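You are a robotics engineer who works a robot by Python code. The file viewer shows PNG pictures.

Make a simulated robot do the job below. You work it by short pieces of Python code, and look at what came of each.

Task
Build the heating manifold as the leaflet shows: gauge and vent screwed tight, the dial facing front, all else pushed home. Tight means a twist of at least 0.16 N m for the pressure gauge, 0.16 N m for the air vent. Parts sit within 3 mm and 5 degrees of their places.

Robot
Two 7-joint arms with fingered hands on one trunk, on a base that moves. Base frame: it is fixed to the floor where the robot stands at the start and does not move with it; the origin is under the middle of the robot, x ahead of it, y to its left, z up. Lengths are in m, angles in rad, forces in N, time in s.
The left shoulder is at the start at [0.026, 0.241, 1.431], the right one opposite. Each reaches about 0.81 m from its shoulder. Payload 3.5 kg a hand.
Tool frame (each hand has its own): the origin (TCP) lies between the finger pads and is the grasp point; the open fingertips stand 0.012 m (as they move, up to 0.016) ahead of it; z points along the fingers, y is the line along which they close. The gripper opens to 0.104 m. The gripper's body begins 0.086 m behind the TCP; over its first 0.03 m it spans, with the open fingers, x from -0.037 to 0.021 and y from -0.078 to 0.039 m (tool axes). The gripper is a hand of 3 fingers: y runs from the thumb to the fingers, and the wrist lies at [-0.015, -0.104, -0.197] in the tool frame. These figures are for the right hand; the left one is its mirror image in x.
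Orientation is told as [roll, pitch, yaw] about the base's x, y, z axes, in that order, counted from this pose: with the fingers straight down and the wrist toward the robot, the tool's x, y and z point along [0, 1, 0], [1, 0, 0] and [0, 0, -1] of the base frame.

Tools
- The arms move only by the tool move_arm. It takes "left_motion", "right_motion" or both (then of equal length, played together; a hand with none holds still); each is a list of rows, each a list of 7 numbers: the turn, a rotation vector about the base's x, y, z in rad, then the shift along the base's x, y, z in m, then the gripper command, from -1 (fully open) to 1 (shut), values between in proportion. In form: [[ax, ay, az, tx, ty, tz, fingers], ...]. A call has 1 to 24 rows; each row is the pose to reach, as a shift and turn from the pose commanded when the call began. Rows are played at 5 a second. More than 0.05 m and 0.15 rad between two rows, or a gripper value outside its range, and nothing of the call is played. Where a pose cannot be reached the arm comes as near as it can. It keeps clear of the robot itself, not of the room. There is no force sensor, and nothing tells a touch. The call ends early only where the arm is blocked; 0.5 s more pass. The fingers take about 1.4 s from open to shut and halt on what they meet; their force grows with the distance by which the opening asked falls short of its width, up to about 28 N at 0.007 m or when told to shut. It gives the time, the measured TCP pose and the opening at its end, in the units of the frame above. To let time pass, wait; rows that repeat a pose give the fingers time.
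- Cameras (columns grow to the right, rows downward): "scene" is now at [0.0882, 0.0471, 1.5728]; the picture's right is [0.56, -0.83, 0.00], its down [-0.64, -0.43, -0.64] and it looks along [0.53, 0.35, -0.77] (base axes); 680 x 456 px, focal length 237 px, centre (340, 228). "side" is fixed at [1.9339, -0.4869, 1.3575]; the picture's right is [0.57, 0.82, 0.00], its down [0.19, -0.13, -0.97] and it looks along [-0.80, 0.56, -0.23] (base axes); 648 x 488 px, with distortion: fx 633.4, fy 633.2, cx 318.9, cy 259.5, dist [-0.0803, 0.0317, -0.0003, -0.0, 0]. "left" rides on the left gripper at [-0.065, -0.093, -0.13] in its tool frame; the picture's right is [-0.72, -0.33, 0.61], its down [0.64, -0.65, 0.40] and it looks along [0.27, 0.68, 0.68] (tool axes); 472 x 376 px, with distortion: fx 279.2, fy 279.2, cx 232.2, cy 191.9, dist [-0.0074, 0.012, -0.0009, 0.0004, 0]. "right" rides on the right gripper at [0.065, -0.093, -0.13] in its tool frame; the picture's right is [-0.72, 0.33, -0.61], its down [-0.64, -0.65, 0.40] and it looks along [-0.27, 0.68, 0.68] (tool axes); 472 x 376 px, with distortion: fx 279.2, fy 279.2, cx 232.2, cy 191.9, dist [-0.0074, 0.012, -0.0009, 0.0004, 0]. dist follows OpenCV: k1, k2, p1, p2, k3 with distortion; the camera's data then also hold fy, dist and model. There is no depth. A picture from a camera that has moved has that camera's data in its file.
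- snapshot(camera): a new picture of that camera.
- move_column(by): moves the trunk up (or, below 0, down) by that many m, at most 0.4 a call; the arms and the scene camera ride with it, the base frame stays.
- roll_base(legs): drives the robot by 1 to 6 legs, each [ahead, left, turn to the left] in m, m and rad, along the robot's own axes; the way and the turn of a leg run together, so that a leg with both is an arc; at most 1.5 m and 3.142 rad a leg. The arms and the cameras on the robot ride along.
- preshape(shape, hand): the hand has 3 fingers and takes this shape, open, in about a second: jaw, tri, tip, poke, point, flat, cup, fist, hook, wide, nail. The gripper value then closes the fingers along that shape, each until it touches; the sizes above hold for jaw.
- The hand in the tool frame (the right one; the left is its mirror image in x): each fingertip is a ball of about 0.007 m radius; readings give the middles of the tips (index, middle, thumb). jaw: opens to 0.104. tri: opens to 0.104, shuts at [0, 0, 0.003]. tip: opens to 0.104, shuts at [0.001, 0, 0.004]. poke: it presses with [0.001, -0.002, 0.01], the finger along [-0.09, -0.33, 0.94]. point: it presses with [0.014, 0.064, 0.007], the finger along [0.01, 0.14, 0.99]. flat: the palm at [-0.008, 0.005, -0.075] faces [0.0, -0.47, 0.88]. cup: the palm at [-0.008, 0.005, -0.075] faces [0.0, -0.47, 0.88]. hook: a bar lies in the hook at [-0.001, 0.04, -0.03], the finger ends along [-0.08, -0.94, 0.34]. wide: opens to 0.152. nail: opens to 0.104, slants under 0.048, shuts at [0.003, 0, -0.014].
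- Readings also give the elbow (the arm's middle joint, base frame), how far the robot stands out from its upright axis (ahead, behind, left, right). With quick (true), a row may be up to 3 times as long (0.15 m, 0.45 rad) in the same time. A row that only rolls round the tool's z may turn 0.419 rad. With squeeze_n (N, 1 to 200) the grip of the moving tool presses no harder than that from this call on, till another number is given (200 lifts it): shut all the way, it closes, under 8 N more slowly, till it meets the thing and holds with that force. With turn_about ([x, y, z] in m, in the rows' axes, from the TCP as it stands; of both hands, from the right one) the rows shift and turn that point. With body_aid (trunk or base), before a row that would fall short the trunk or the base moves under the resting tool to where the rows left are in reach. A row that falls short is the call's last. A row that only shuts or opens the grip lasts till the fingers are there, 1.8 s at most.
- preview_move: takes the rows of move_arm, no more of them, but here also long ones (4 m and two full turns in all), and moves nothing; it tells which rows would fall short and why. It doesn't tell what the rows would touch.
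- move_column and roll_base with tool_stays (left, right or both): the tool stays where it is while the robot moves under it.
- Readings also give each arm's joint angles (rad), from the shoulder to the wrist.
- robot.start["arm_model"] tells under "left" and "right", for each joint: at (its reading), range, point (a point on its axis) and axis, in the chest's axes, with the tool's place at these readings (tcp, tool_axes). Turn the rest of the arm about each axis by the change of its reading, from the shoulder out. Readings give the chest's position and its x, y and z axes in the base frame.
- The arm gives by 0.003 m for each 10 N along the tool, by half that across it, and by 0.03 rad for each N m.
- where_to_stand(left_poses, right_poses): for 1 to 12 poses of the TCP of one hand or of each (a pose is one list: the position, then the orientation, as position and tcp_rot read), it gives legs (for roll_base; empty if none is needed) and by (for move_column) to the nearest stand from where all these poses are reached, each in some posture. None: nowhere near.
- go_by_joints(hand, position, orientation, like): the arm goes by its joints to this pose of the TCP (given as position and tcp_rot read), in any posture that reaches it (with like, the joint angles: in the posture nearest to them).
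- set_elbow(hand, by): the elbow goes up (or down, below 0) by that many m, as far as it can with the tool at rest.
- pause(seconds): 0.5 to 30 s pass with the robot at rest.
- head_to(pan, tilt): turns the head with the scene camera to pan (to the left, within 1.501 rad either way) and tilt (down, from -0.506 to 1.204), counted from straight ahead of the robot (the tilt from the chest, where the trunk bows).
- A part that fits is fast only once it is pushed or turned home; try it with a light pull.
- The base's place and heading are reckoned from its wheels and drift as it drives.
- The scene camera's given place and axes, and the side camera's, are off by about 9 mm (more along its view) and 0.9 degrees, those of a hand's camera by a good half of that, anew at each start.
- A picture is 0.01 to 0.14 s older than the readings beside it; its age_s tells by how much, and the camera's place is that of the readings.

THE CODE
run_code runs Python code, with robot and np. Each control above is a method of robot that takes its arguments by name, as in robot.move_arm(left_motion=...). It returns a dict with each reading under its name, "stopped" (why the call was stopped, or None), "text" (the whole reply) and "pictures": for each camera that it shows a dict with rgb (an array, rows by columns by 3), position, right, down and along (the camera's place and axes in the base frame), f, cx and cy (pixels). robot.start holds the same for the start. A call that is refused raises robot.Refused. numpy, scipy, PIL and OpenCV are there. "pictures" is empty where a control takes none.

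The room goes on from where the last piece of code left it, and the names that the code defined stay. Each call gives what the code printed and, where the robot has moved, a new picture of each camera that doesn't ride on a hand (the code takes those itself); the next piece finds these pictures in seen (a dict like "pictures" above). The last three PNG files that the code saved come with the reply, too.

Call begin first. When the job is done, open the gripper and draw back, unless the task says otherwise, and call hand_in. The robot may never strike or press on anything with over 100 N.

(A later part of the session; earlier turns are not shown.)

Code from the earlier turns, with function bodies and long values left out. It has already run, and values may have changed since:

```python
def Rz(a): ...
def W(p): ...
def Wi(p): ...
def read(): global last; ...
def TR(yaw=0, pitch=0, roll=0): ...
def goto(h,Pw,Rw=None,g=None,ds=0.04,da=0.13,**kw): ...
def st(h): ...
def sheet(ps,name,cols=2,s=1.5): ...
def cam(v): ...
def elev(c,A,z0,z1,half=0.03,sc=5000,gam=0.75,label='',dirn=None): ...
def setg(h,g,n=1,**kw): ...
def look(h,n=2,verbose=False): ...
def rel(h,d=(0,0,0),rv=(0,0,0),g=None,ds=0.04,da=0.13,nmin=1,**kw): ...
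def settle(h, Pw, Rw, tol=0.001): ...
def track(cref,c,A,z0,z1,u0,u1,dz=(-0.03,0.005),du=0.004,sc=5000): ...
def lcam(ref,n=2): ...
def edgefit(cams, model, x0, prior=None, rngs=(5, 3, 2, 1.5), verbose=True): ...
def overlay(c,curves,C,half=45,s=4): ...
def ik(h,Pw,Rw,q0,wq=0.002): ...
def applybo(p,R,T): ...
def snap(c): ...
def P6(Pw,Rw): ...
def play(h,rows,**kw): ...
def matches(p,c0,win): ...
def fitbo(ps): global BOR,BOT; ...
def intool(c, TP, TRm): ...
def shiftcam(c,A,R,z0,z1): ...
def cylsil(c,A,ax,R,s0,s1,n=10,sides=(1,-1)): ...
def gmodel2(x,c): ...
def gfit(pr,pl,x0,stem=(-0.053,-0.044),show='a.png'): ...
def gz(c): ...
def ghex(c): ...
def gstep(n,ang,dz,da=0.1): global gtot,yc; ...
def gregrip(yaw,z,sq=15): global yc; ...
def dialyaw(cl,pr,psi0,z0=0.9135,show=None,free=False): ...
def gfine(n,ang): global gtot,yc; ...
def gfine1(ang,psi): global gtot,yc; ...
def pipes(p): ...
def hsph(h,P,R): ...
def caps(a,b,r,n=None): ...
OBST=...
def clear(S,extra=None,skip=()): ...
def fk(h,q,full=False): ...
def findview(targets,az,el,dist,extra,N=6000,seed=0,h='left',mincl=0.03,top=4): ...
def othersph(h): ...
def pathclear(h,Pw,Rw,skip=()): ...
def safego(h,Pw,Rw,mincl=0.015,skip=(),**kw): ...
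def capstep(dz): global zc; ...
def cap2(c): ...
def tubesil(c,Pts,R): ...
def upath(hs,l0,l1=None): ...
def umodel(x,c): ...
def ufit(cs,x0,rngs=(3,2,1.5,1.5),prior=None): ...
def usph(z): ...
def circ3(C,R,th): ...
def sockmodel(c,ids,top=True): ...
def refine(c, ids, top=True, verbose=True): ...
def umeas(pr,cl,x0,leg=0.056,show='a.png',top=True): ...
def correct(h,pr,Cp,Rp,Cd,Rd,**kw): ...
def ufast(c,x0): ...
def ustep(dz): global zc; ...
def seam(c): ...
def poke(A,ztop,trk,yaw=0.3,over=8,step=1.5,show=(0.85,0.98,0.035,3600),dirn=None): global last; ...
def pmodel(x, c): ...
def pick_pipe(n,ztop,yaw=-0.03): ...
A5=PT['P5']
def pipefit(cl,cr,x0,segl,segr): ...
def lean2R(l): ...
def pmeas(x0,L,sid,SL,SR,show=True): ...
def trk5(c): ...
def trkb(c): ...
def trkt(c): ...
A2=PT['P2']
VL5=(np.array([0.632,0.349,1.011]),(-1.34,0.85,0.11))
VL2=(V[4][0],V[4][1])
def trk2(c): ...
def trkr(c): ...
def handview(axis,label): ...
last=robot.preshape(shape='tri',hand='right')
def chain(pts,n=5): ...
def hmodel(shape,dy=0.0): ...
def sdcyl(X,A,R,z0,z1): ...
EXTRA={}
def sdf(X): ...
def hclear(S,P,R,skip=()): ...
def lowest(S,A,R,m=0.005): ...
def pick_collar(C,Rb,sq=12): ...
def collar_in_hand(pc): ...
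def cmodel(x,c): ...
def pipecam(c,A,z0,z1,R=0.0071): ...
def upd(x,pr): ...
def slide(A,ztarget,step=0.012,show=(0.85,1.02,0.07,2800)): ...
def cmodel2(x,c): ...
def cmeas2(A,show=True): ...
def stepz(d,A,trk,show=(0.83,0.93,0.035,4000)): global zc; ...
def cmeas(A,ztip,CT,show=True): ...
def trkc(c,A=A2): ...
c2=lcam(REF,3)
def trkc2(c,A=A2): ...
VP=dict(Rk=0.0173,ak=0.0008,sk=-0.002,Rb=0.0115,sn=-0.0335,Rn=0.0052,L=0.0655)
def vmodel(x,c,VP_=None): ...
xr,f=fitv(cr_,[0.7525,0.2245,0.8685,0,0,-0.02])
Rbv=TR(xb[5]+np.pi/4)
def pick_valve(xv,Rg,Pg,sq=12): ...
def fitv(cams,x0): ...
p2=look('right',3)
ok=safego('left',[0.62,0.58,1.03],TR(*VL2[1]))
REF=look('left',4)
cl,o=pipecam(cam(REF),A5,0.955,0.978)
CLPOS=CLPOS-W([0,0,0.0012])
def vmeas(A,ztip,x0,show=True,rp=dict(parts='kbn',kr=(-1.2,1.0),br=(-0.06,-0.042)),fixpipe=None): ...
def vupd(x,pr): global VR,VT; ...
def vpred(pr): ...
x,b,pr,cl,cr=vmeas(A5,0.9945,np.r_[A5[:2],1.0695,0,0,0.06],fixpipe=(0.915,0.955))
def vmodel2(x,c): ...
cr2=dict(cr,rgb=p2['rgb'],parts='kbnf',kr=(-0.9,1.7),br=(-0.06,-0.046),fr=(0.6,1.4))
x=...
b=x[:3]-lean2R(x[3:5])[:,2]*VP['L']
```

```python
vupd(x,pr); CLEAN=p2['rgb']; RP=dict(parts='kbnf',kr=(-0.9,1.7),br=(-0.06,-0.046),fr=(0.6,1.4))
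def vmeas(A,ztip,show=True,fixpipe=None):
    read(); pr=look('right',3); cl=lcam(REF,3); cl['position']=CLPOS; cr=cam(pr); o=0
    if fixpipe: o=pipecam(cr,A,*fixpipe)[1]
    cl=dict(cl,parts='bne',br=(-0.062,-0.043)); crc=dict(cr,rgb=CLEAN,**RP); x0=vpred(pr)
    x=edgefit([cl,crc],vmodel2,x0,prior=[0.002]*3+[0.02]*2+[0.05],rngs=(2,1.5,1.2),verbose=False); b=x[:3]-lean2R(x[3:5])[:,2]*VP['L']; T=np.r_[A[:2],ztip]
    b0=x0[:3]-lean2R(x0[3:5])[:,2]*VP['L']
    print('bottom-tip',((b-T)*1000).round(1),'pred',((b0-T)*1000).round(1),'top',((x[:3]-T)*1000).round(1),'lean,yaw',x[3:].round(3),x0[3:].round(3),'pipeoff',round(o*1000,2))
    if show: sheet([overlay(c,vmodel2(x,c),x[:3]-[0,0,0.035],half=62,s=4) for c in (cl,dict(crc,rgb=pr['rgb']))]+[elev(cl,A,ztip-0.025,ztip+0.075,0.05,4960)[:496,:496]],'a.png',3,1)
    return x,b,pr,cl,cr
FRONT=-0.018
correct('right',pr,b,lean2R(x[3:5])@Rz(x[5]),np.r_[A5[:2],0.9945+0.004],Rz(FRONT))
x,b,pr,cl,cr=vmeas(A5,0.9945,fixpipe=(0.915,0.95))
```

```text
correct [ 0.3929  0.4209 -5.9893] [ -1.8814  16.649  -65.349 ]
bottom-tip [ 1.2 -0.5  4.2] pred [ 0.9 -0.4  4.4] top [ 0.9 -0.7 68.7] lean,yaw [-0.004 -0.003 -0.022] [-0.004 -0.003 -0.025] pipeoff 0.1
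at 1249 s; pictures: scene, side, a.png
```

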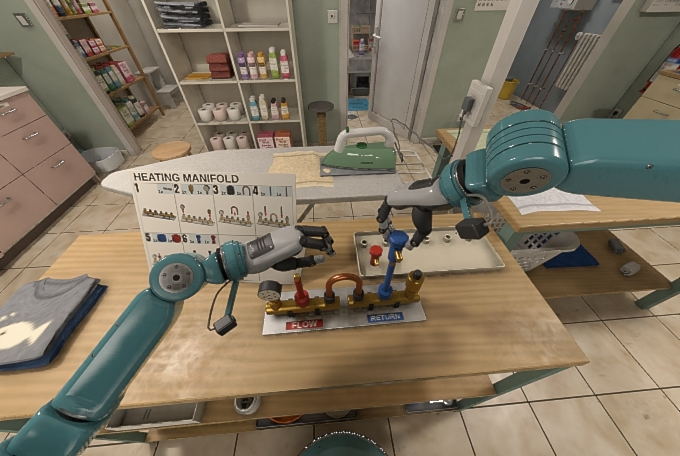

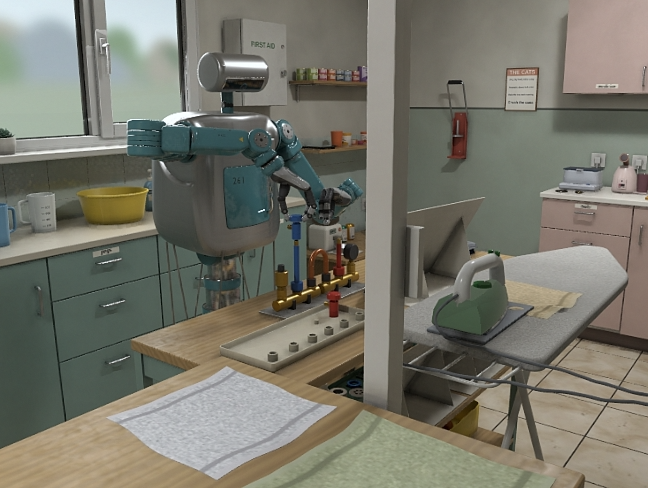

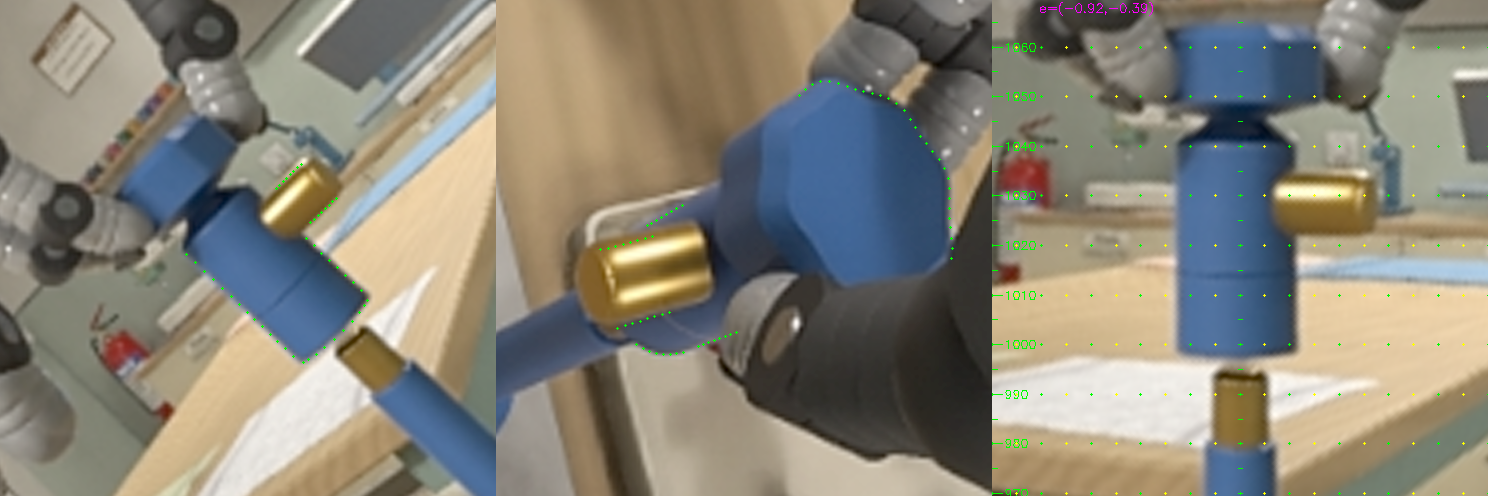

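```python
for k in range(3):
    d=A5[:2]-b[:2]
    if np.linalg.norm(d)<0.0006: break
    rel('right',[d[0]*0.8,d[1]*0.8,-0.001 if k==0 else 0]); x,b,pr,cl,cr=vmeas(A5,0.9945,False)
c0=cl; z0=pr['TP'][2]; zc=0; P0=pr['TP'].copy(); log=[]; zb=b[2]
def trkv(c,A=A5): return track(c0,c,A,zb+0.020,zb+0.045,-0.013,0.029,dz=(-0.03,0.005))
for k in range(11):
    hz,p=stepz(-2.2,A5,trkv,show=(0.965,1.075,0.035,4000))
    if hz-zc>2.2: break
print('bottom',zb+hz/1000); sheet(log[-5:],'a.png',5,1)
```

```text
bottom-tip [ 0.1 -0.5  2.9] pred [ 0.1 -0.4  3.1] top [ 0.1 -0.7 67.4] lean,yaw [-0.    -0.004 -0.023] [-0.004 -0.004 -0.025] pipeoff 0
-2.2 hand [ 0.1 -0.1 -1.5] part [-0.2  -2.2   0.96] [0.015 0.007 0.696] 0.0279
-4.4 hand [-0.4  0.1 -4. ] part [ 0.4  -5.    0.96] [0.014 0.008 0.696] 0.0279
-6.6 hand [-1.4  0.4 -5.2] part [ 1.   -6.4   0.95] [0.014 0.007 0.696] 0.0279
-8.8 hand [-1.3  1.4 -8.4] part [ 0.6  -9.6   0.94] [0.014 0.008 0.696] 0.0277
-11.0 hand [ -1.4   0.3 -10.6] part [  0.8  -11.6    0.94] [0.015 0.007 0.696] 0.028
-13.2 hand [ -1.3   0.4 -12.2] part [  0.8  -13.2    0.94] [0.014 0.007 0.696] 0.028
-15.4 hand [ -1.3   0.4 -14.6] part [  0.8  -15.8    0.93] [0.014 0.007 0.696] 0.028
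-17.6 hand [ -1.2   0.6 -16.8] part [  0.8  -18.     0.93] [0.014 0.007 0.696] 0.028
-19.8 hand [ -1.1   1.7 -17.6] part [  0.2  -18.8    0.92] [0.013 0.007 0.697] 0.0286
-22.0 hand [ -0.2   1.1 -18.5] part [ -0.2  -18.4    0.93] [0.013 0.005 0.696] 0.0296
bottom 0.9789248524988442
at 1262 s; pictures: scene, side, a.png
```

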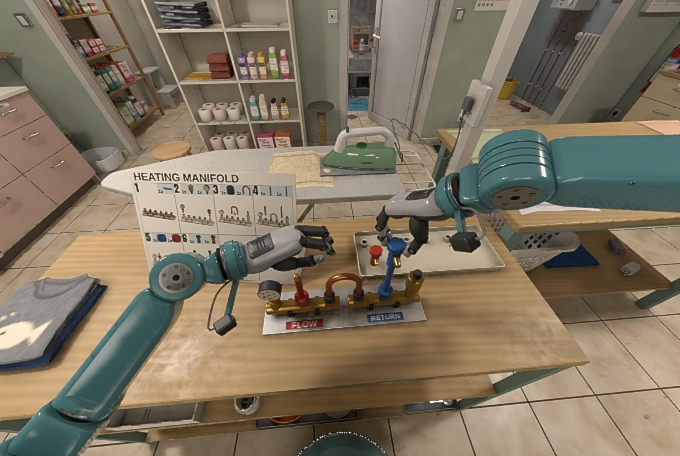

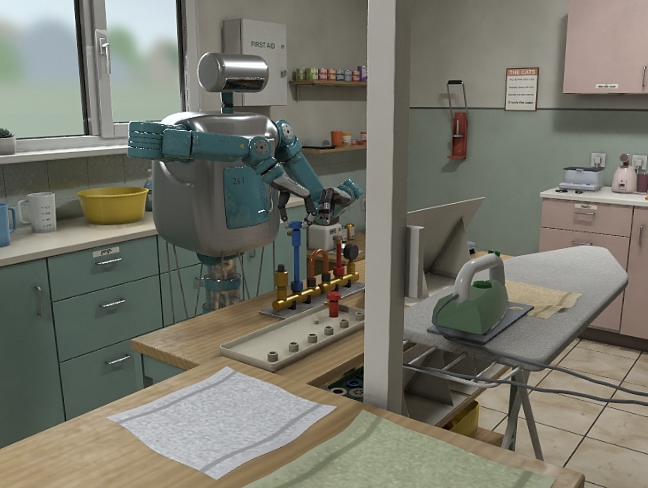

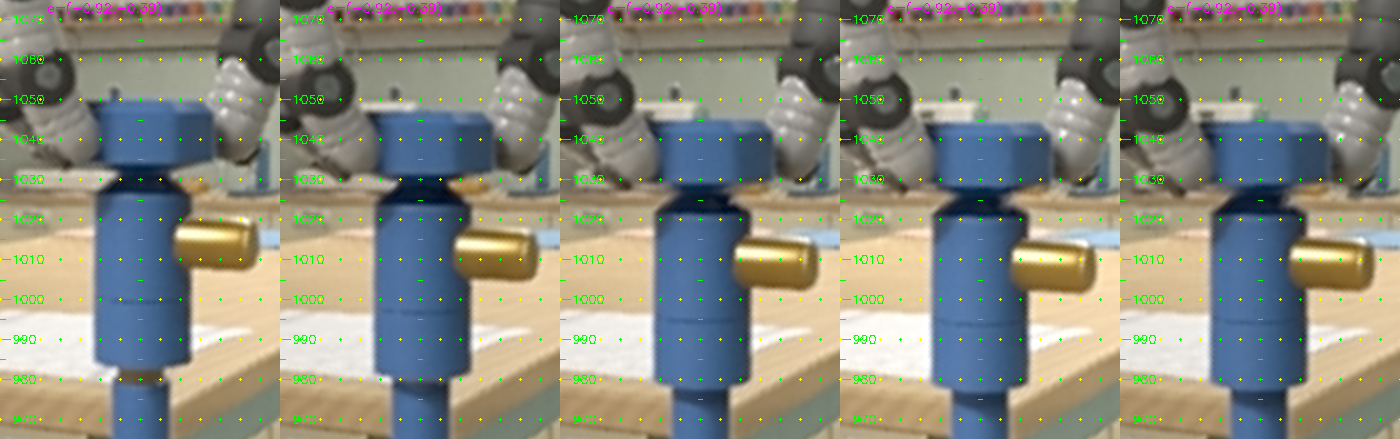

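```python
def press_pull(A,zlo,zhi,show,over=6.5):
    global zc,log,c2
    rel('right',[0,0,0.002]); zc+=2; setg('right',1,n=2,squeeze_n=20); read(); c2=lcam(REF,3); c2['position']=CLPOS; h0=(look('right',2)['TP'][2]-z0)*1000
    trk=lambda c:track(c2,c,A,zlo,zhi,-0.014,0.029,dz=(-0.006,0.006))
    log=[elev(c2,A,*show)]
    for k in range(6):
        hz,p=stepz(-1.5,A,trk,show)
        if hz-zc>over or hz<h0-2.5 or abs(trk(lcam_fix())[0])>1.6: break
    l1=log[-1]; print('-- pull')
    if hz>h0-2.5:
        for d in ((hz-zc)/2,(hz-zc)/2+0.7,1.3,1.3): hz2,p=stepz(d,A,trk,show)
        rel('right',[0,0,-0.0026]); zc-=2.6
    sheet([log[0],l1]+log[-3:],'a.png',5,1); return trk
def lcam_fix(n=1):
    c=lcam(REF,n); c['position']=CLPOS; return c
trk=press_pull(A5,0.972,1.02,(0.965,1.075,0.035,4000))
```

```text
-21.5 hand [ -0.5   0.8 -18.4] part [-0.2  0.   1. ] [0.013 0.004 0.694] 0.0276
-23.0 hand [ -0.5   0.9 -18.6] part [-0.4  0.   1. ] [0.013 0.002 0.694] 0.0276
-24.5 hand [ -0.2   0.8 -18.7] part [-0.6 -0.2  1. ] [0.013 0.001 0.695] 0.0276
-26.0 hand [  0.1   1.2 -18.9] part [-1.  -0.2  1. ] [0.012 0.001 0.695] 0.0276
-- pull
-22.5 hand [  0.2   0.6 -18.4] part [-0.6 -0.2  1. ] [0.013 0.004 0.697] 0.0275
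-18.2 hand [ -0.    0.4 -17.8] part [0. 0. 1.] [0.014 0.007 0.697] 0.0266
-16.9 hand [  0.1   0.3 -17.4] part [0. 0. 1.] [0.014 0.007 0.697] 0.0262
-15.6 hand [ -0.2   0.6 -17.1] part [0.2 0.2 1. ] [0.014 0.007 0.697] 0.0258
at 1272 s; pictures: scene, side, a.png
```

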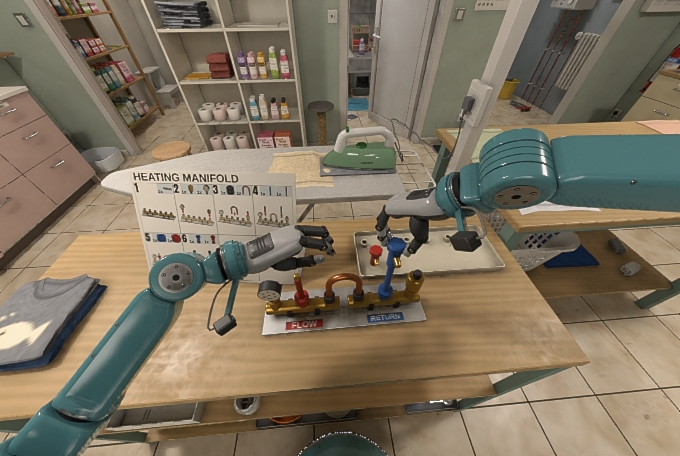

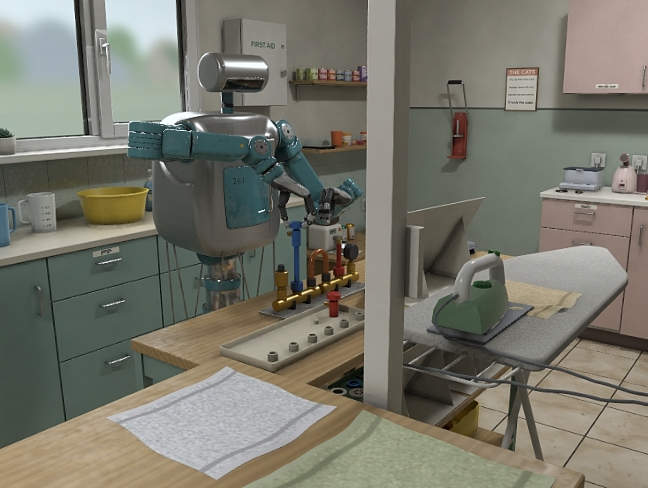

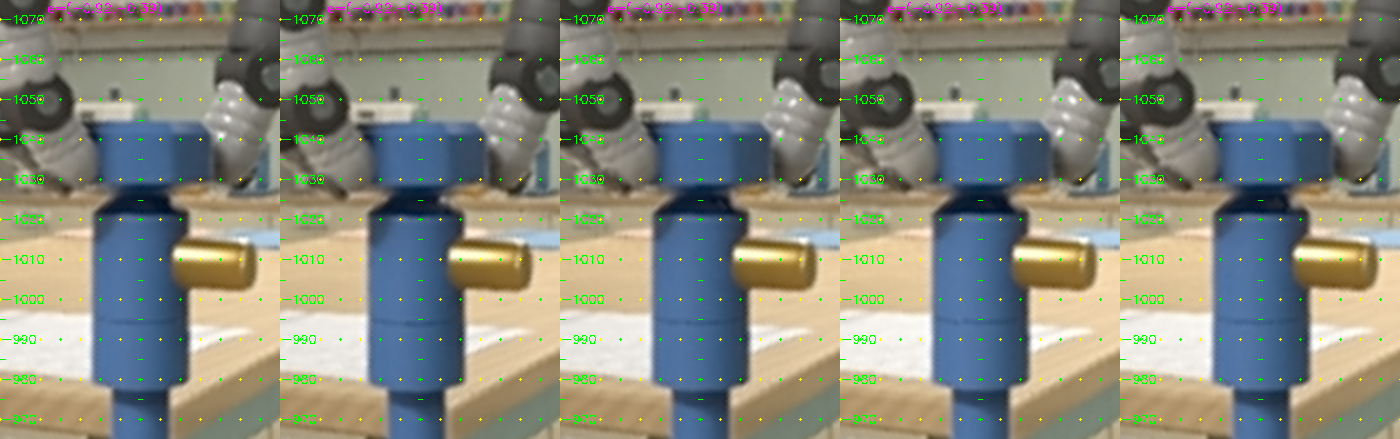

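```python
setg('right',0.05); read(); p0=look('right',3); rel('right',[0,0,0.05],ds=0.012); read(); p1=look('right',3); cl=lcam_fix(3); print(trk(cl))
OBST['bp']=np.r_[caps(np.r_[A5[:2],0.872],np.r_[A5[:2],0.98],0.008),caps(np.r_[A5[:2],0.99],np.r_[A5[:2],1.03],0.021),[[A5[0]-0.022,A5[1],1.01,0.01]]]
EXTRA['bvalve']=lambda X:np.minimum(sdcyl(X,A5,0.019,0.979,1.044),sdcyl(X,[A5[0]-0.022,A5[1]],0.009,1.003,1.016))
cs=[dict(cam(p0),parts='kn',kr=(-0.9,1.7)),dict(cam(p1),parts='kn',kr=(-0.3,1.7)),dict(cl,parts='bne',br=(-0.062,-0.043))]
xv=edgefit(cs,vmodel2,np.r_[A5[:2],1.0435,0,0,FRONT],prior=[0.002]*3+[0.01]*2+[0.05],rngs=(2.5,1.5,1.2))
sheet([overlay(c,vmodel2(xv,c),xv[:3]-[0,0,0.03],half=62,s=4) for c in cs],'a.png',3,1)
```

```text
[-0.2   0.    0.99]
fit [ 0.6241  0.2308  1.0444 -0.0038  0.0061 -0.0194] inl 0.87 sd [0.0002 0.0001 0.0001 0.0057 0.0085 0.0102]
at 1275 s; pictures: scene, side, a.png
```

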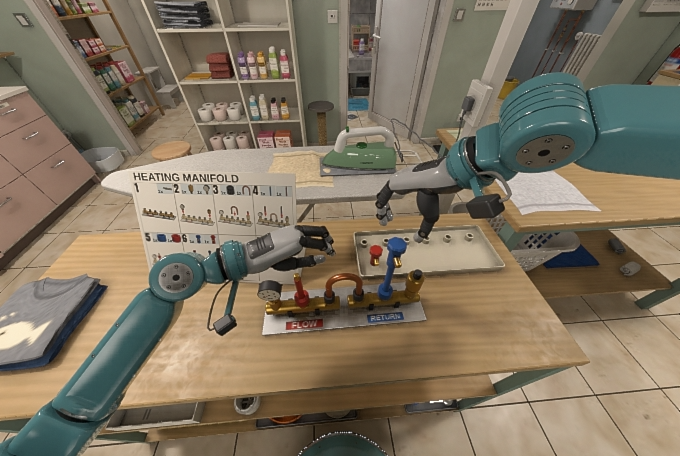

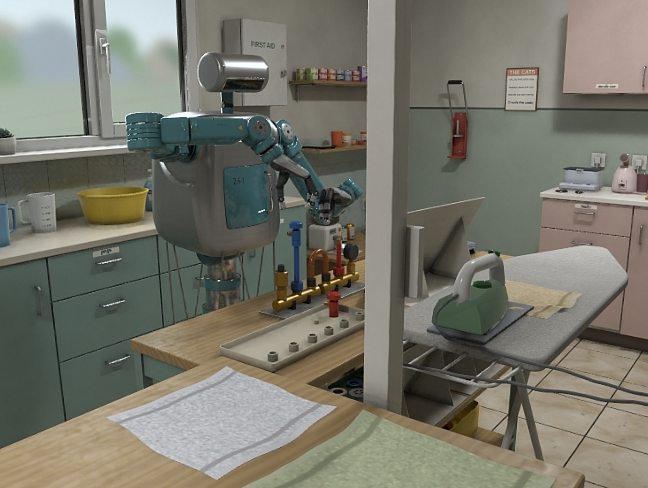

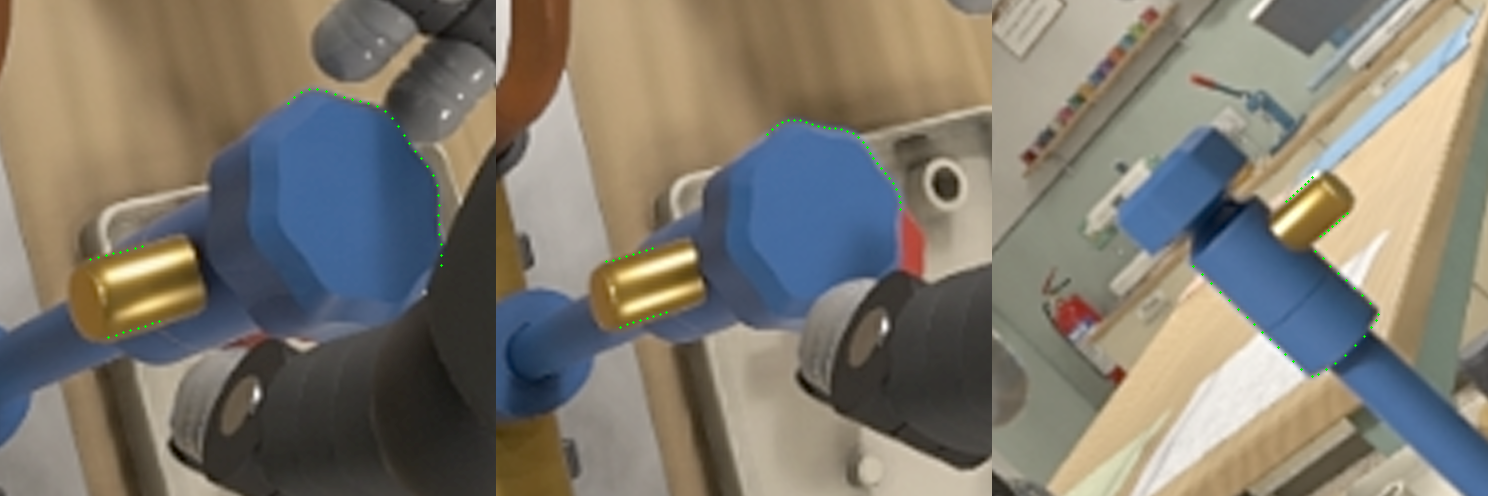

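```python
print(safego('left',[0.62,0.58,1.03],TR(*VL2[1])), safego('left',VL2[0]+[0,0.005,0.055],TR(*VL2[1]),ds=0.025))
Rrv=TR(-0.025+np.pi/2); Pg=np.r_[xr[:2],0.8652]-Rrv@np.array([0,0.0005,0])
read(); q0=np.array(last['right_joint angles'])
for P_ in (Pg,Pg+[0,0,0.2],np.r_[A2[:2],1.06],np.r_[A2[:2],1.0]):
    q,e=ik('right',P_,Rrv,q0); pts=fk('right',q,True)[2]; print(P_.round(3),round(e,4),q.round(2),'hand',round(clear(hsph('right',P_,Rrv),othersph('right'),skip=('rv',)),3),'forearm',round(clear(caps(pts[3],pts[5],0.055)),3))
print(safego('right',[0.76,0.20,1.10],TR(1.2)), safego('right',Pg+[0,0,0.17],Rrv), safego('right',Pg+[0,0,0.022],Rrv,skip=('rv',),ds=0.025))
p0=settle('right',Pg+[0,0,0.022],Rrv); st('right')
c=dict(cam(p0),parts='kn',kr=(-0.9,1.6)); xx=edgefit([c],vmodel,np.r_[xr[:2],0.8683,0,0,-0.025],prior=[0.002,0.002,0.0002,1e-4,1e-4,0.03],rngs=(3,2,1.5)); print('vs hand',(Rrv.T@(xx[:3]-p0['TP'])*1000).round(1))
sheet([overlay(c,vmodel(xx,c),xx[:3]-[0,0,0.02],half=75,s=5)],'a.png',1,1)
```

```text
True True
[0.753 0.224 0.865] 0.0002 [ 1.24  0.39 -1.34  0.77  1.9  -1.15 -1.4 ] hand 0.025 forearm 0.081
[0.753 0.224 1.065] 0.0001 [ 1.58  0.53 -1.34  1.07  1.97 -1.36 -1.05] hand 0.093 forearm 0.198
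[0.628 0.43  1.06 ] 0.0001 [ 1.65  0.32 -1.53  1.61  1.75 -0.99 -0.32] hand 0.068 forearm 0.149
[0.628 0.43  1.   ] 0.0001 [ 1.56  0.32 -1.6   1.6   1.68 -0.89 -0.35] hand 0.008 forearm 0.099
True True True
err mm [-0.3991  1.8429  0.0313] mrad [ 6.4062 -3.8992  2.5944]
  now [0.0385 0.9566 1.5993] [ 0.3307 -2.2506  2.5415]
right [0.7519 0.2235 0.8851] rpy [ 0.002  -0.001   1.5431] w 0.0472 q [1.325, 0.417, -1.506, 0.808, 2.059, -1.107, -1.391] elb [0.5083 0.0385 1.1577] chest [0.2196 0.3755 1.2559]
fit [ 0.7544  0.2243  0.8683 -0.      0.     -0.0251] inl 0.81 sd [0.0002 0.0002 0.0002 0.0001 0.0001 0.0076]
vs hand [-0.9  1.7 17.3]
at 1285 s; pictures: scene, side, a.png
```

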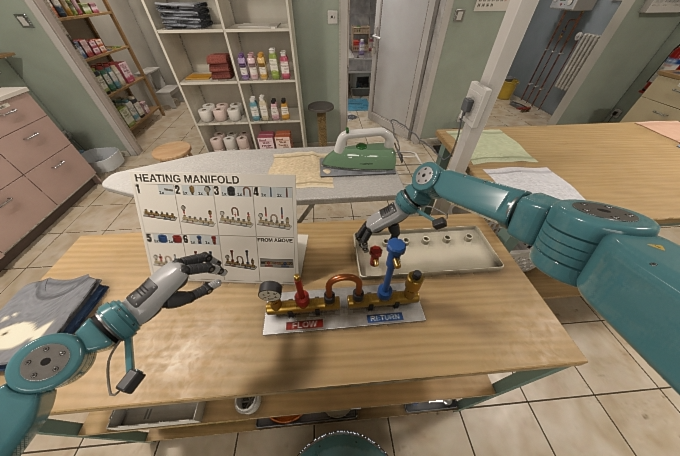

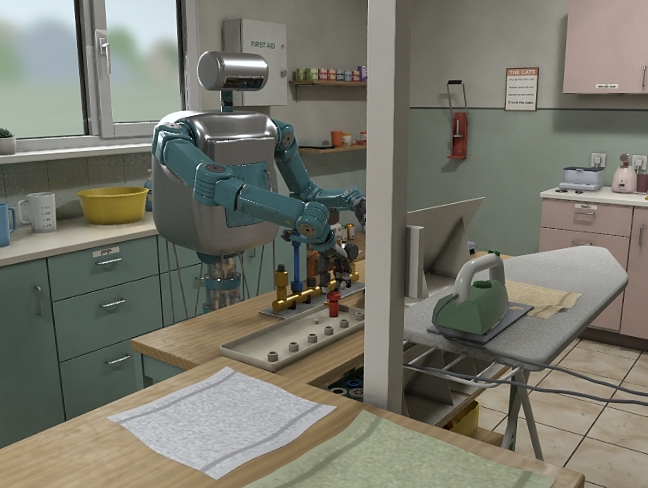

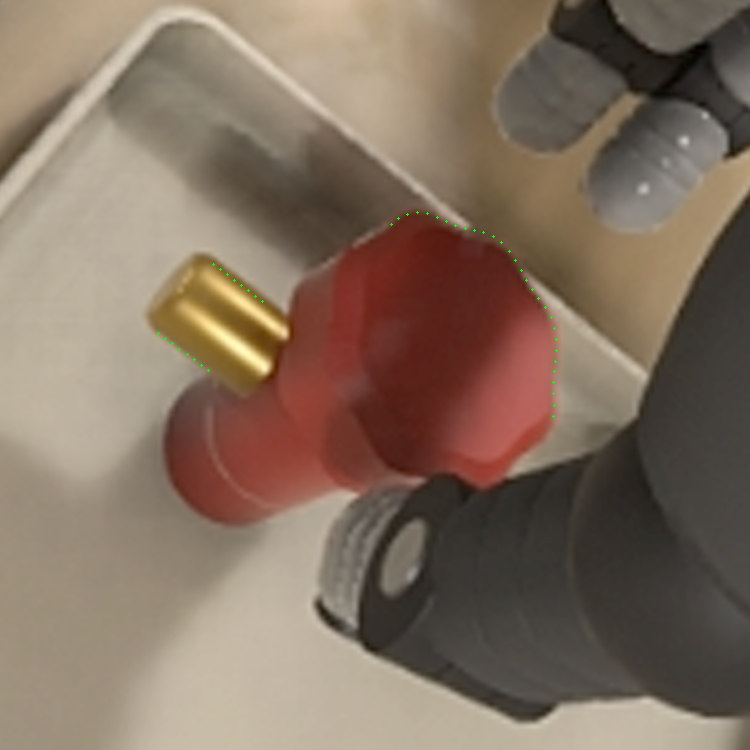

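```python
Pg=np.r_[(xx[:2]+xr[:2])/2,0.8652]-Rrv@np.array([0,0.0005,0])
rel('right',Pg-p0['TP'],ds=0.006); p0=settle('right',Pg,Rrv,0.0006)
setg('right',1,squeeze_n=12); read(); p1=look('right',3); print(last['right_grip_width'],last['right_fingertips'],(p1['TP']-Pg)*1000)
rel('right',[0,0,0.03],ds=0.006); read(); print(last['right_grip_width'],last['right_fingertips'])
rel('right',[0.0,-0.045,0.0],ds=0.015); read(); p2=look('right',3)
sheet([p['rgb'][150:330,120:300] for p in (p0,p1,p2)],'a.png',3,2.6)
```

```text
err mm [ 0.4264 -1.6794 -0.9748] mrad [-1.4751 -2.591   2.4954]
  now [-1.1149 -0.9787 -0.7531] [-2.326  -2.9433  1.9743]
0.0274 [[0.0099, 0.0192, 0.0046], [-0.009, 0.0197, 0.0034], [-0.0007, -0.024, 0.0036]] [0.9202 0.8255 0.7479]
0.0249 [[0.0094, 0.02, 0.005], [-0.0092, 0.0187, 0.0035], [-0.0005, -0.0233, 0.0028]]
at 1292 s; pictures: scene, side, a.png
```

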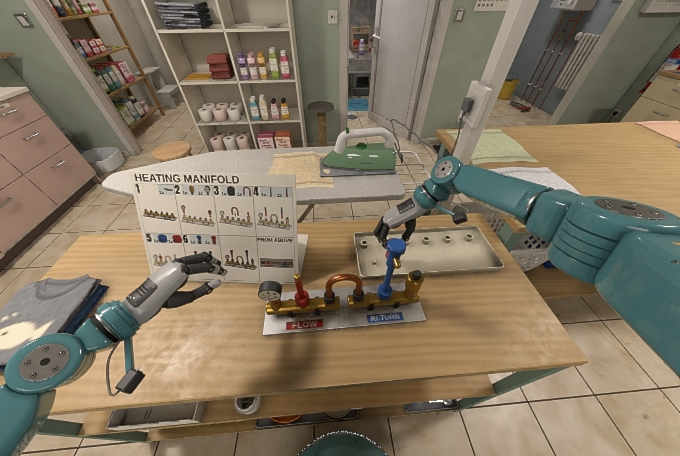

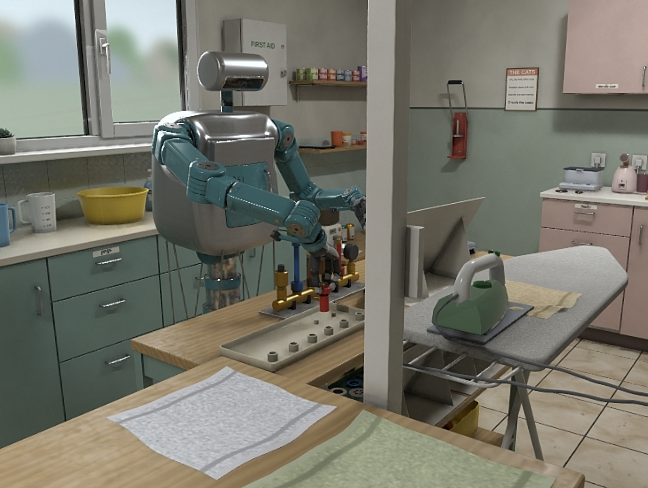

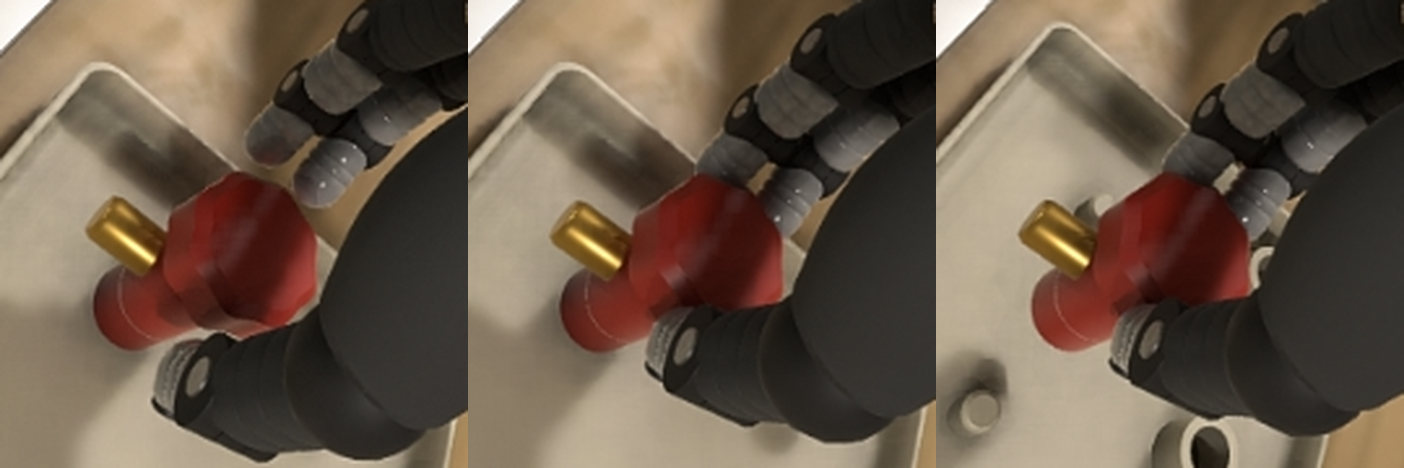

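```python
OBST.pop('rv',None); CLEAN=p2['rgb']
rel('right',[0,0.03,0.18],ds=0.03); read()
print(safego('right',[0.72,0.37,1.08],Rrv,ds=0.03), safego('right',[A2[0],A2[1],1.07],Rrv,ds=0.03))
goto('right',[A2[0],A2[1],1.037],Rrv,ds=0.01); read(); st('right'); st('left')
REF=look('left',4); cl,o=pipecam(cam(REF),A2,0.925,0.948); print(o); CLPOS=cl['position']; pr=look('right',3); cr=cam(pr)
sheet([REF['rgb'],pr['rgb']],'b.png',2,1.6); sheet([elev(q,A2,0.92,1.06,0.04,5000) for q in (cl,cr)],'a.png',2,1)
```

```text
True True
right [0.6285 0.4291 1.0379] rpy [-0.003   0.001   1.5481] w 0.0255 q [1.677, 0.323, -1.656, 1.6, 1.798, -0.874, -0.363] elb [0.5344 0.0653 1.2565] chest [0.2192 0.3768 1.2573]
left [0.6333 0.5869 0.9771] rpy [-0.076  -0.812  -0.6379] w 0.0102 q [-0.166, 0.684, -0.005, 2.072, 1.665, -0.452, -0.944] elb [0.2089 0.8091 1.0224] chest [0.2192 0.3768 1.2573]
-0.00019999999999999272
at 1300 s; pictures: scene, side, b.png, a.png
```

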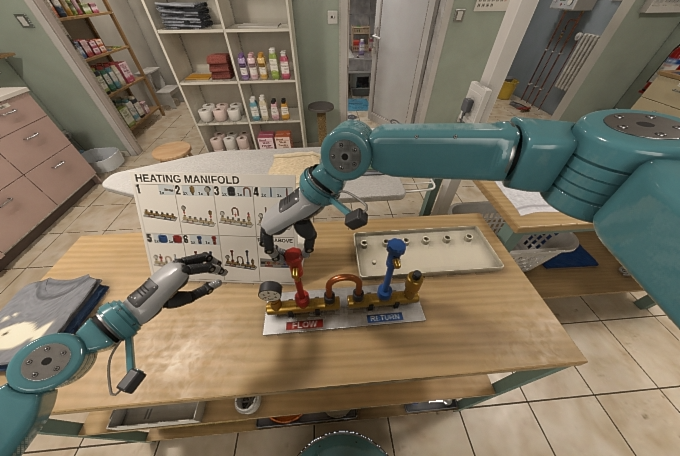

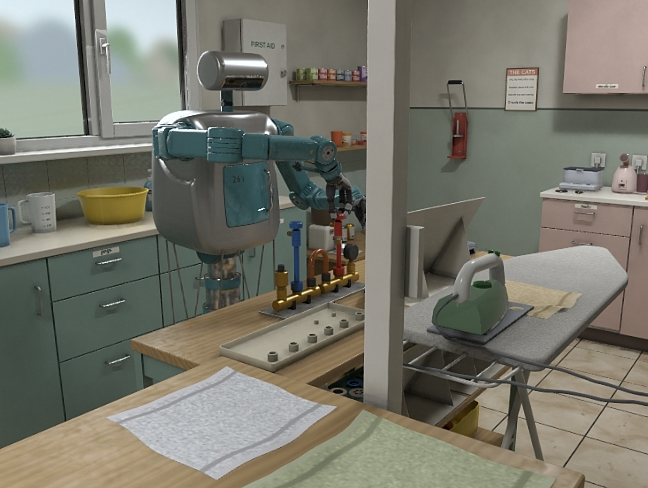

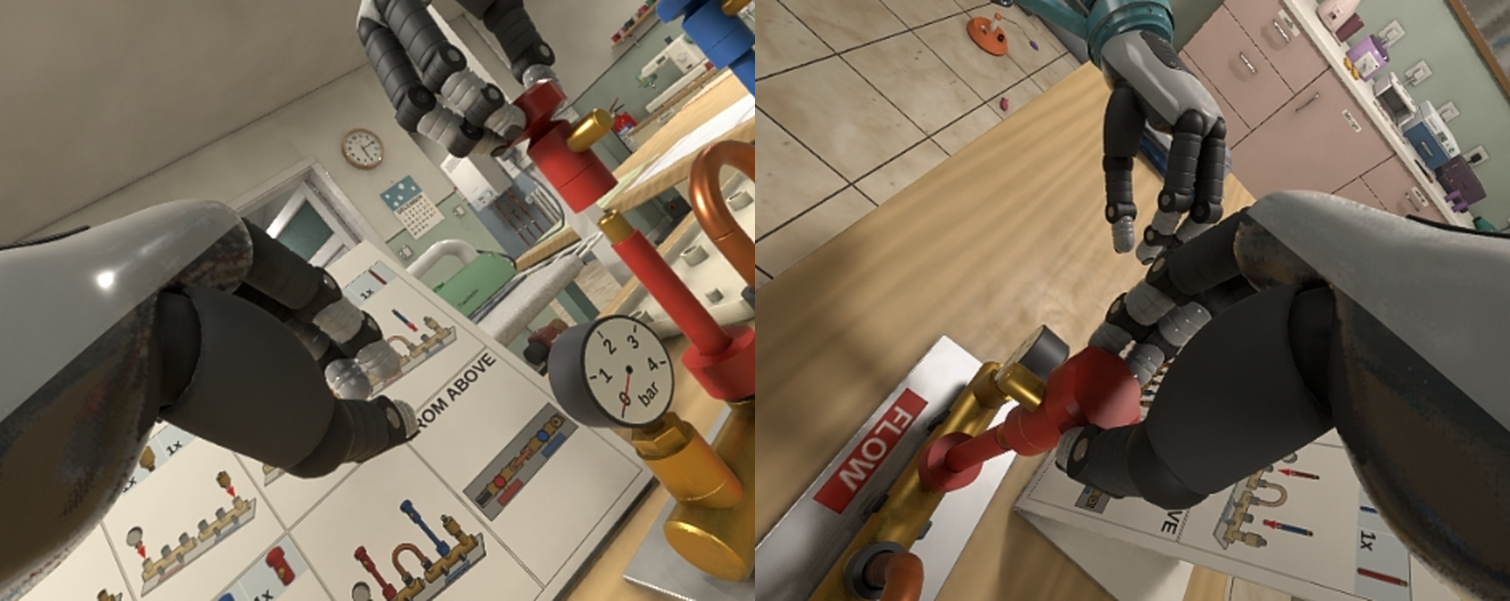

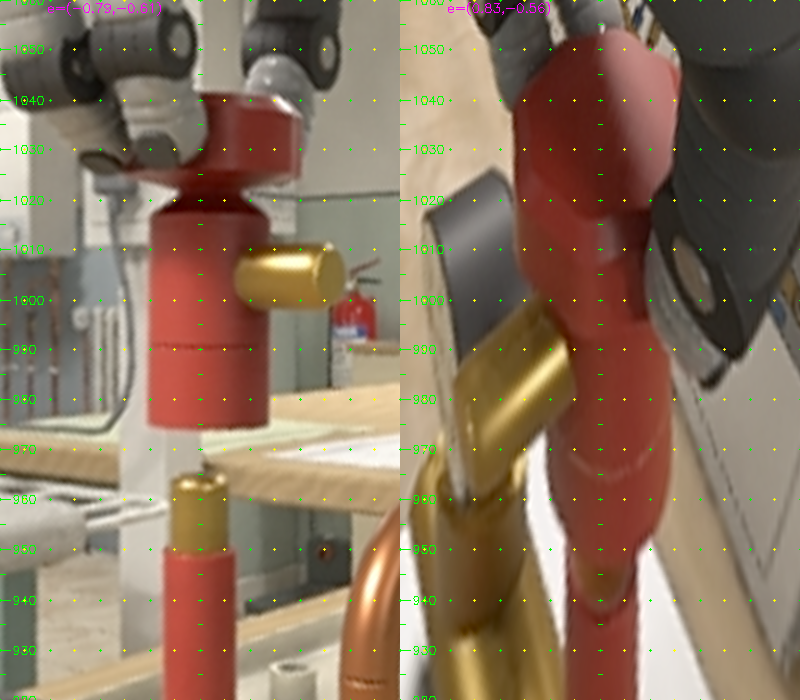

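```python
RP=dict(parts='kbnf',kr=(-0.6,1.7),br=(-0.062,-0.048),fr=(-1.2,1.2),nr=(0.018,0.027))
vupd(np.r_[A2[0]-0.0002,A2[1]-0.0025,1.040,0,-0.005,0.02],pr)
x,b,pr,cl,cr=vmeas(A2,0.9645,fixpipe=(0.9,0.93)); vupd(x,pr); x,b,pr,cl,cr=vmeas(A2,0.9645,fixpipe=(0.9,0.93)); vupd(x,pr)
```

```text
bottom-tip [ 0.5 -2.9 10.7] pred [-0.2 -2.2 11.1] top [-1.2 -2.5 75.1] lean,yaw [-0.027  0.006 -0.019] [ 0.    -0.005  0.02 ] pipeoff 0.1
bottom-tip [ 0.5 -2.9 10.7] pred [ 0.6 -2.8 10.6] top [-1.2 -2.4 75.1] lean,yaw [-0.027  0.007 -0.018] [-0.027  0.006 -0.018] pipeoff 0.2
at 1301 s; pictures: scene, side, a.png
```

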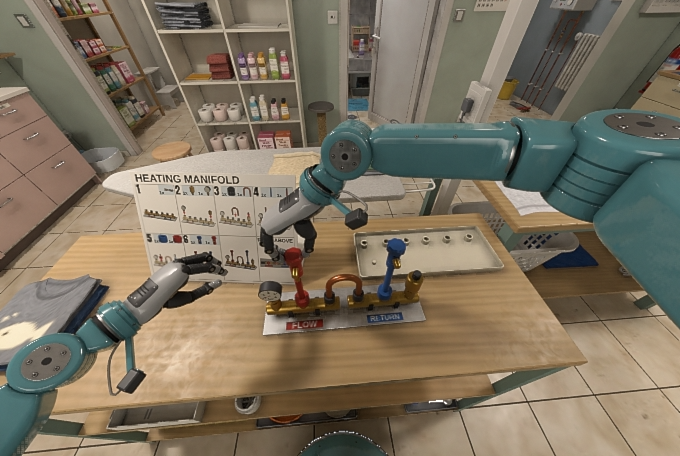

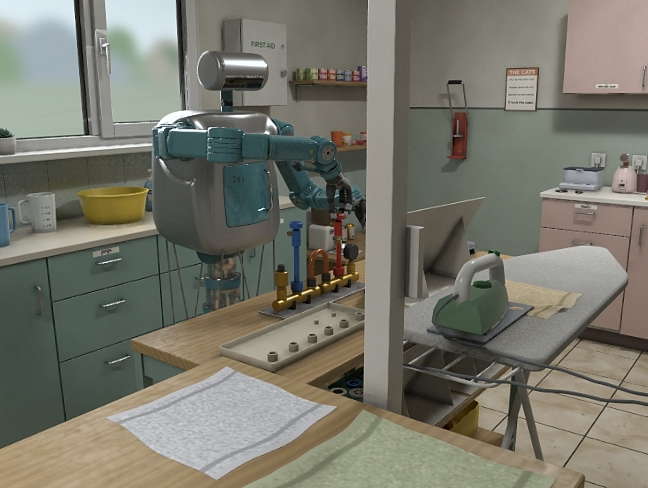

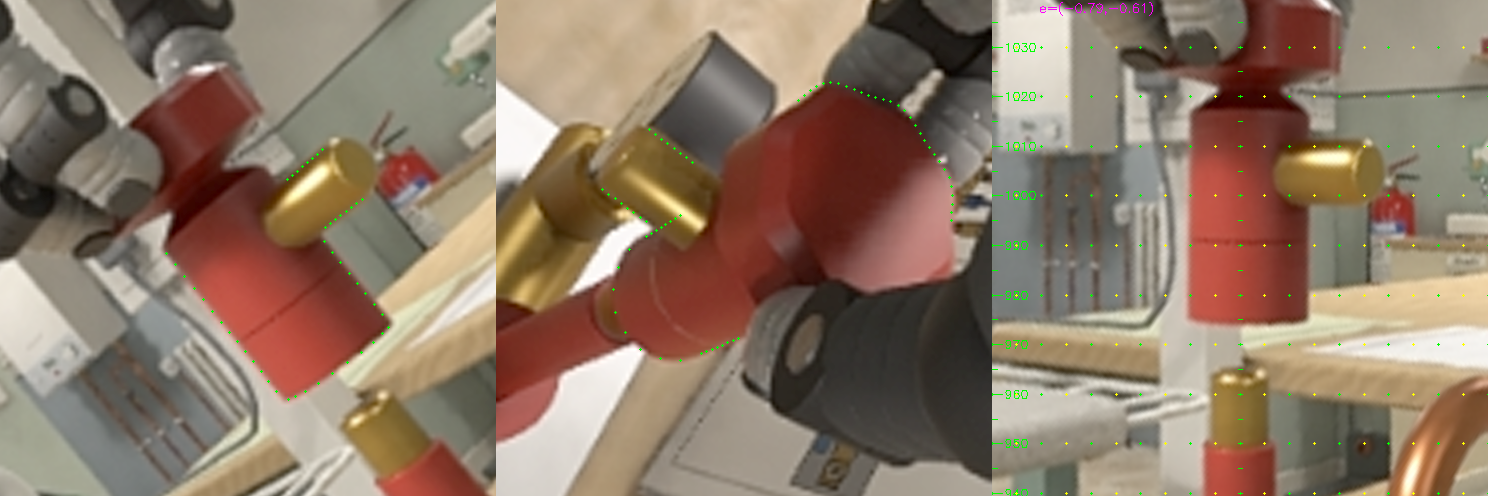

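```python
correct('right',pr,b,lean2R(x[3:5])@Rz(x[5]),np.r_[A2[:2],0.9645+0.004],Rz(FRONT))
x,b,pr,cl,cr=vmeas(A2,0.9645,False,fixpipe=(0.9,0.925))
for k in range(4):
    d=A2[:2]-b[:2]
    if np.linalg.norm(d)<0.0006: break
    rel('right',[d[0]*0.8,d[1]*0.8,-0.001 if k==0 else 0]); x,b,pr,cl,cr=vmeas(A2,0.9645,False)
c0=cl; z0=pr['TP'][2]; zc=0; P0=pr['TP'].copy(); log=[]; zb=b[2]
def trkv(c,A=A2): return track(c0,c,A,zb+0.020,zb+0.045,-0.013,0.029,dz=(-0.03,0.005))
for k in range(11):
    hz,p=stepz(-2.2,A2,trkv,show=(0.935,1.045,0.035,4000))
    if hz-zc>2.2: break
print('bottom',zb+hz/1000); sheet(log[-5:],'a.png',5,1)
```

```text
correct [ 1.1936  2.4481 -6.6948] [ 6.6173 26.738   0.1346]
bottom-tip [-1.2 -0.7  3.3] pred [-1.2 -0.5  2.4] top [-1.1 -1.7 67.8] lean,yaw [ 0.001 -0.016 -0.017] [ 0.004 -0.007 -0.018] pipeoff 0.1
bottom-tip [-0.2  0.3  2.2] pred [-0.2  0.4  1.9] top [-0.  -0.3 66.7] lean,yaw [ 0.003 -0.009 -0.019] [ 0.004 -0.005 -0.019] pipeoff 0
-2.2 hand [ 0.8  0.  -2.5] part [-0.6  -2.2   0.96] [ 0.029 -0.011  1.546] 0.0255
-4.4 hand [ 2.   0.4 -5. ] part [-1.   -4.4   0.94] [ 0.031 -0.009  1.547] 0.0247
-6.6 hand [ 1.4 -1.3 -7.1] part [-0.4  -7.4   0.88] [ 0.029 -0.012  1.548] 0.0247
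-8.8 hand [ 1.8 -1.  -9.8] part [-0.4  -9.    0.84] [ 0.031 -0.011  1.545] 0.0247
-11.0 hand [  1.5  -1.2 -10.7] part [ -0.4  -10.6    0.84] [ 0.03  -0.012  1.545] 0.0247
-13.2 hand [  1.4   0.1 -13.3] part [ -1.2  -13.     0.83] [ 0.03  -0.011  1.547] 0.025
-15.4 hand [  1.6  -0.7 -14.9] part [ -0.8  -15.     0.83] [ 0.031 -0.011  1.549] 0.0252
-17.6 hand [  1.5  -0.4 -17.5] part [ -0.6  -16.8    0.84] [ 0.031 -0.01   1.546] 0.0255
-19.8 hand [  1.8  -0.1 -18. ] part [ -1.2  -17.     0.83] [ 0.031 -0.011  1.547] 0.0254
-22.0 hand [  1.8  -0.2 -17.4] part [ -1.4  -17.2    0.83] [ 0.03  -0.012  1.546] 0.0258
bottom 0.9493326375582292
at 1313 s; pictures: scene, side, a.png
```

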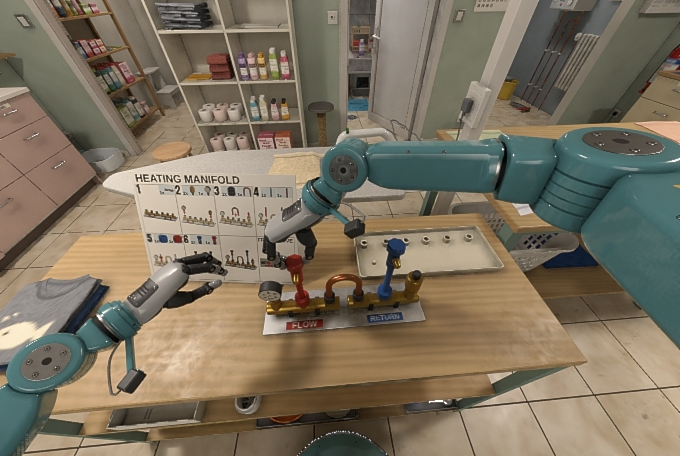

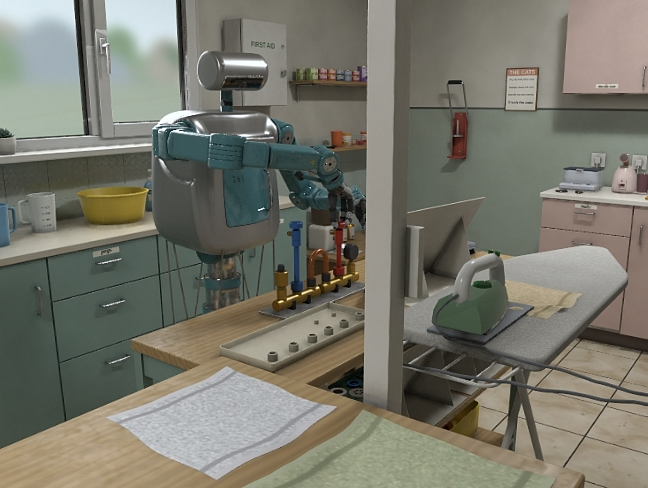

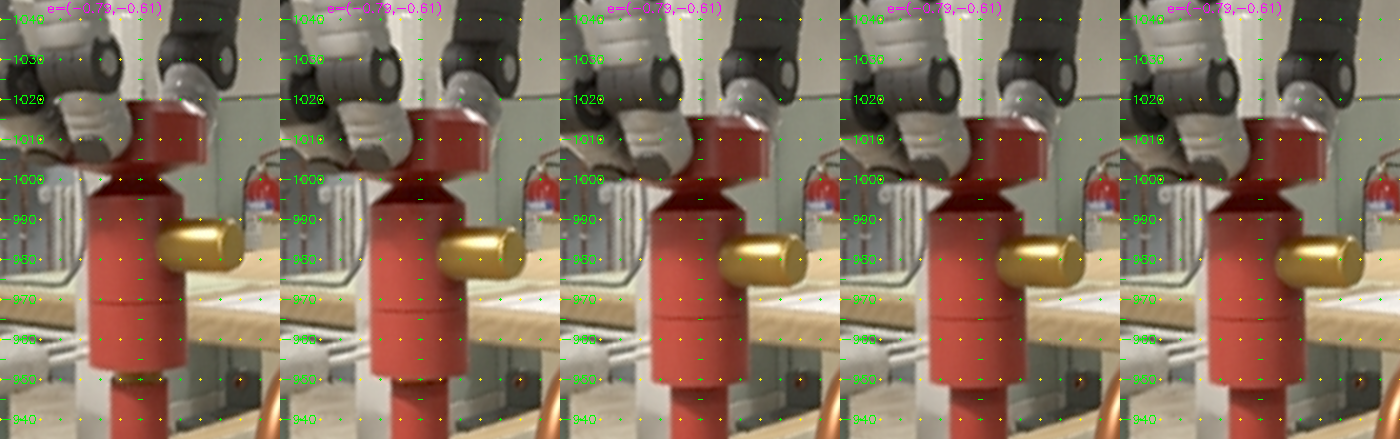

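```python
rel('right',[-0.001,0,0.0005]); zc+=0.5
trk=press_pull(A2,0.942,0.99,(0.935,1.045,0.035,4000))
```

```text
-21.0 hand [  0.5   0.3 -17.6] part [-0.2 -0.2  1. ] [ 0.029 -0.012  1.547] 0.0254
-22.5 hand [  0.4   0.2 -17.9] part [-0.2 -0.2  1. ] [ 0.027 -0.013  1.546] 0.0254
-24.0 hand [  0.5   0.3 -18.3] part [-0.6  -0.2   0.99] [ 0.028 -0.014  1.545] 0.0258
-25.5 hand [  0.2   0.6 -18.3] part [-0.6  -0.4   0.99] [ 0.026 -0.015  1.547] 0.0258
-- pull
-21.9 hand [  0.5   0.7 -18.6] part [-0.2  -0.2   0.99] [ 0.028 -0.012  1.548] 0.0258
-17.6 hand [  0.6  -0.1 -17.2] part [ 0.2 -0.2  1. ] [ 0.03  -0.01   1.549] 0.025
-16.3 hand [  0.4   0.1 -17.2] part [0.2  0.   0.99] [ 0.03  -0.01   1.549] 0.0251
-15.0 hand [  0.1  -0.5 -16.8] part [1.   0.   0.99] [ 0.03  -0.01   1.548] 0.0244
at 1323 s; pictures: scene, side, a.png
```

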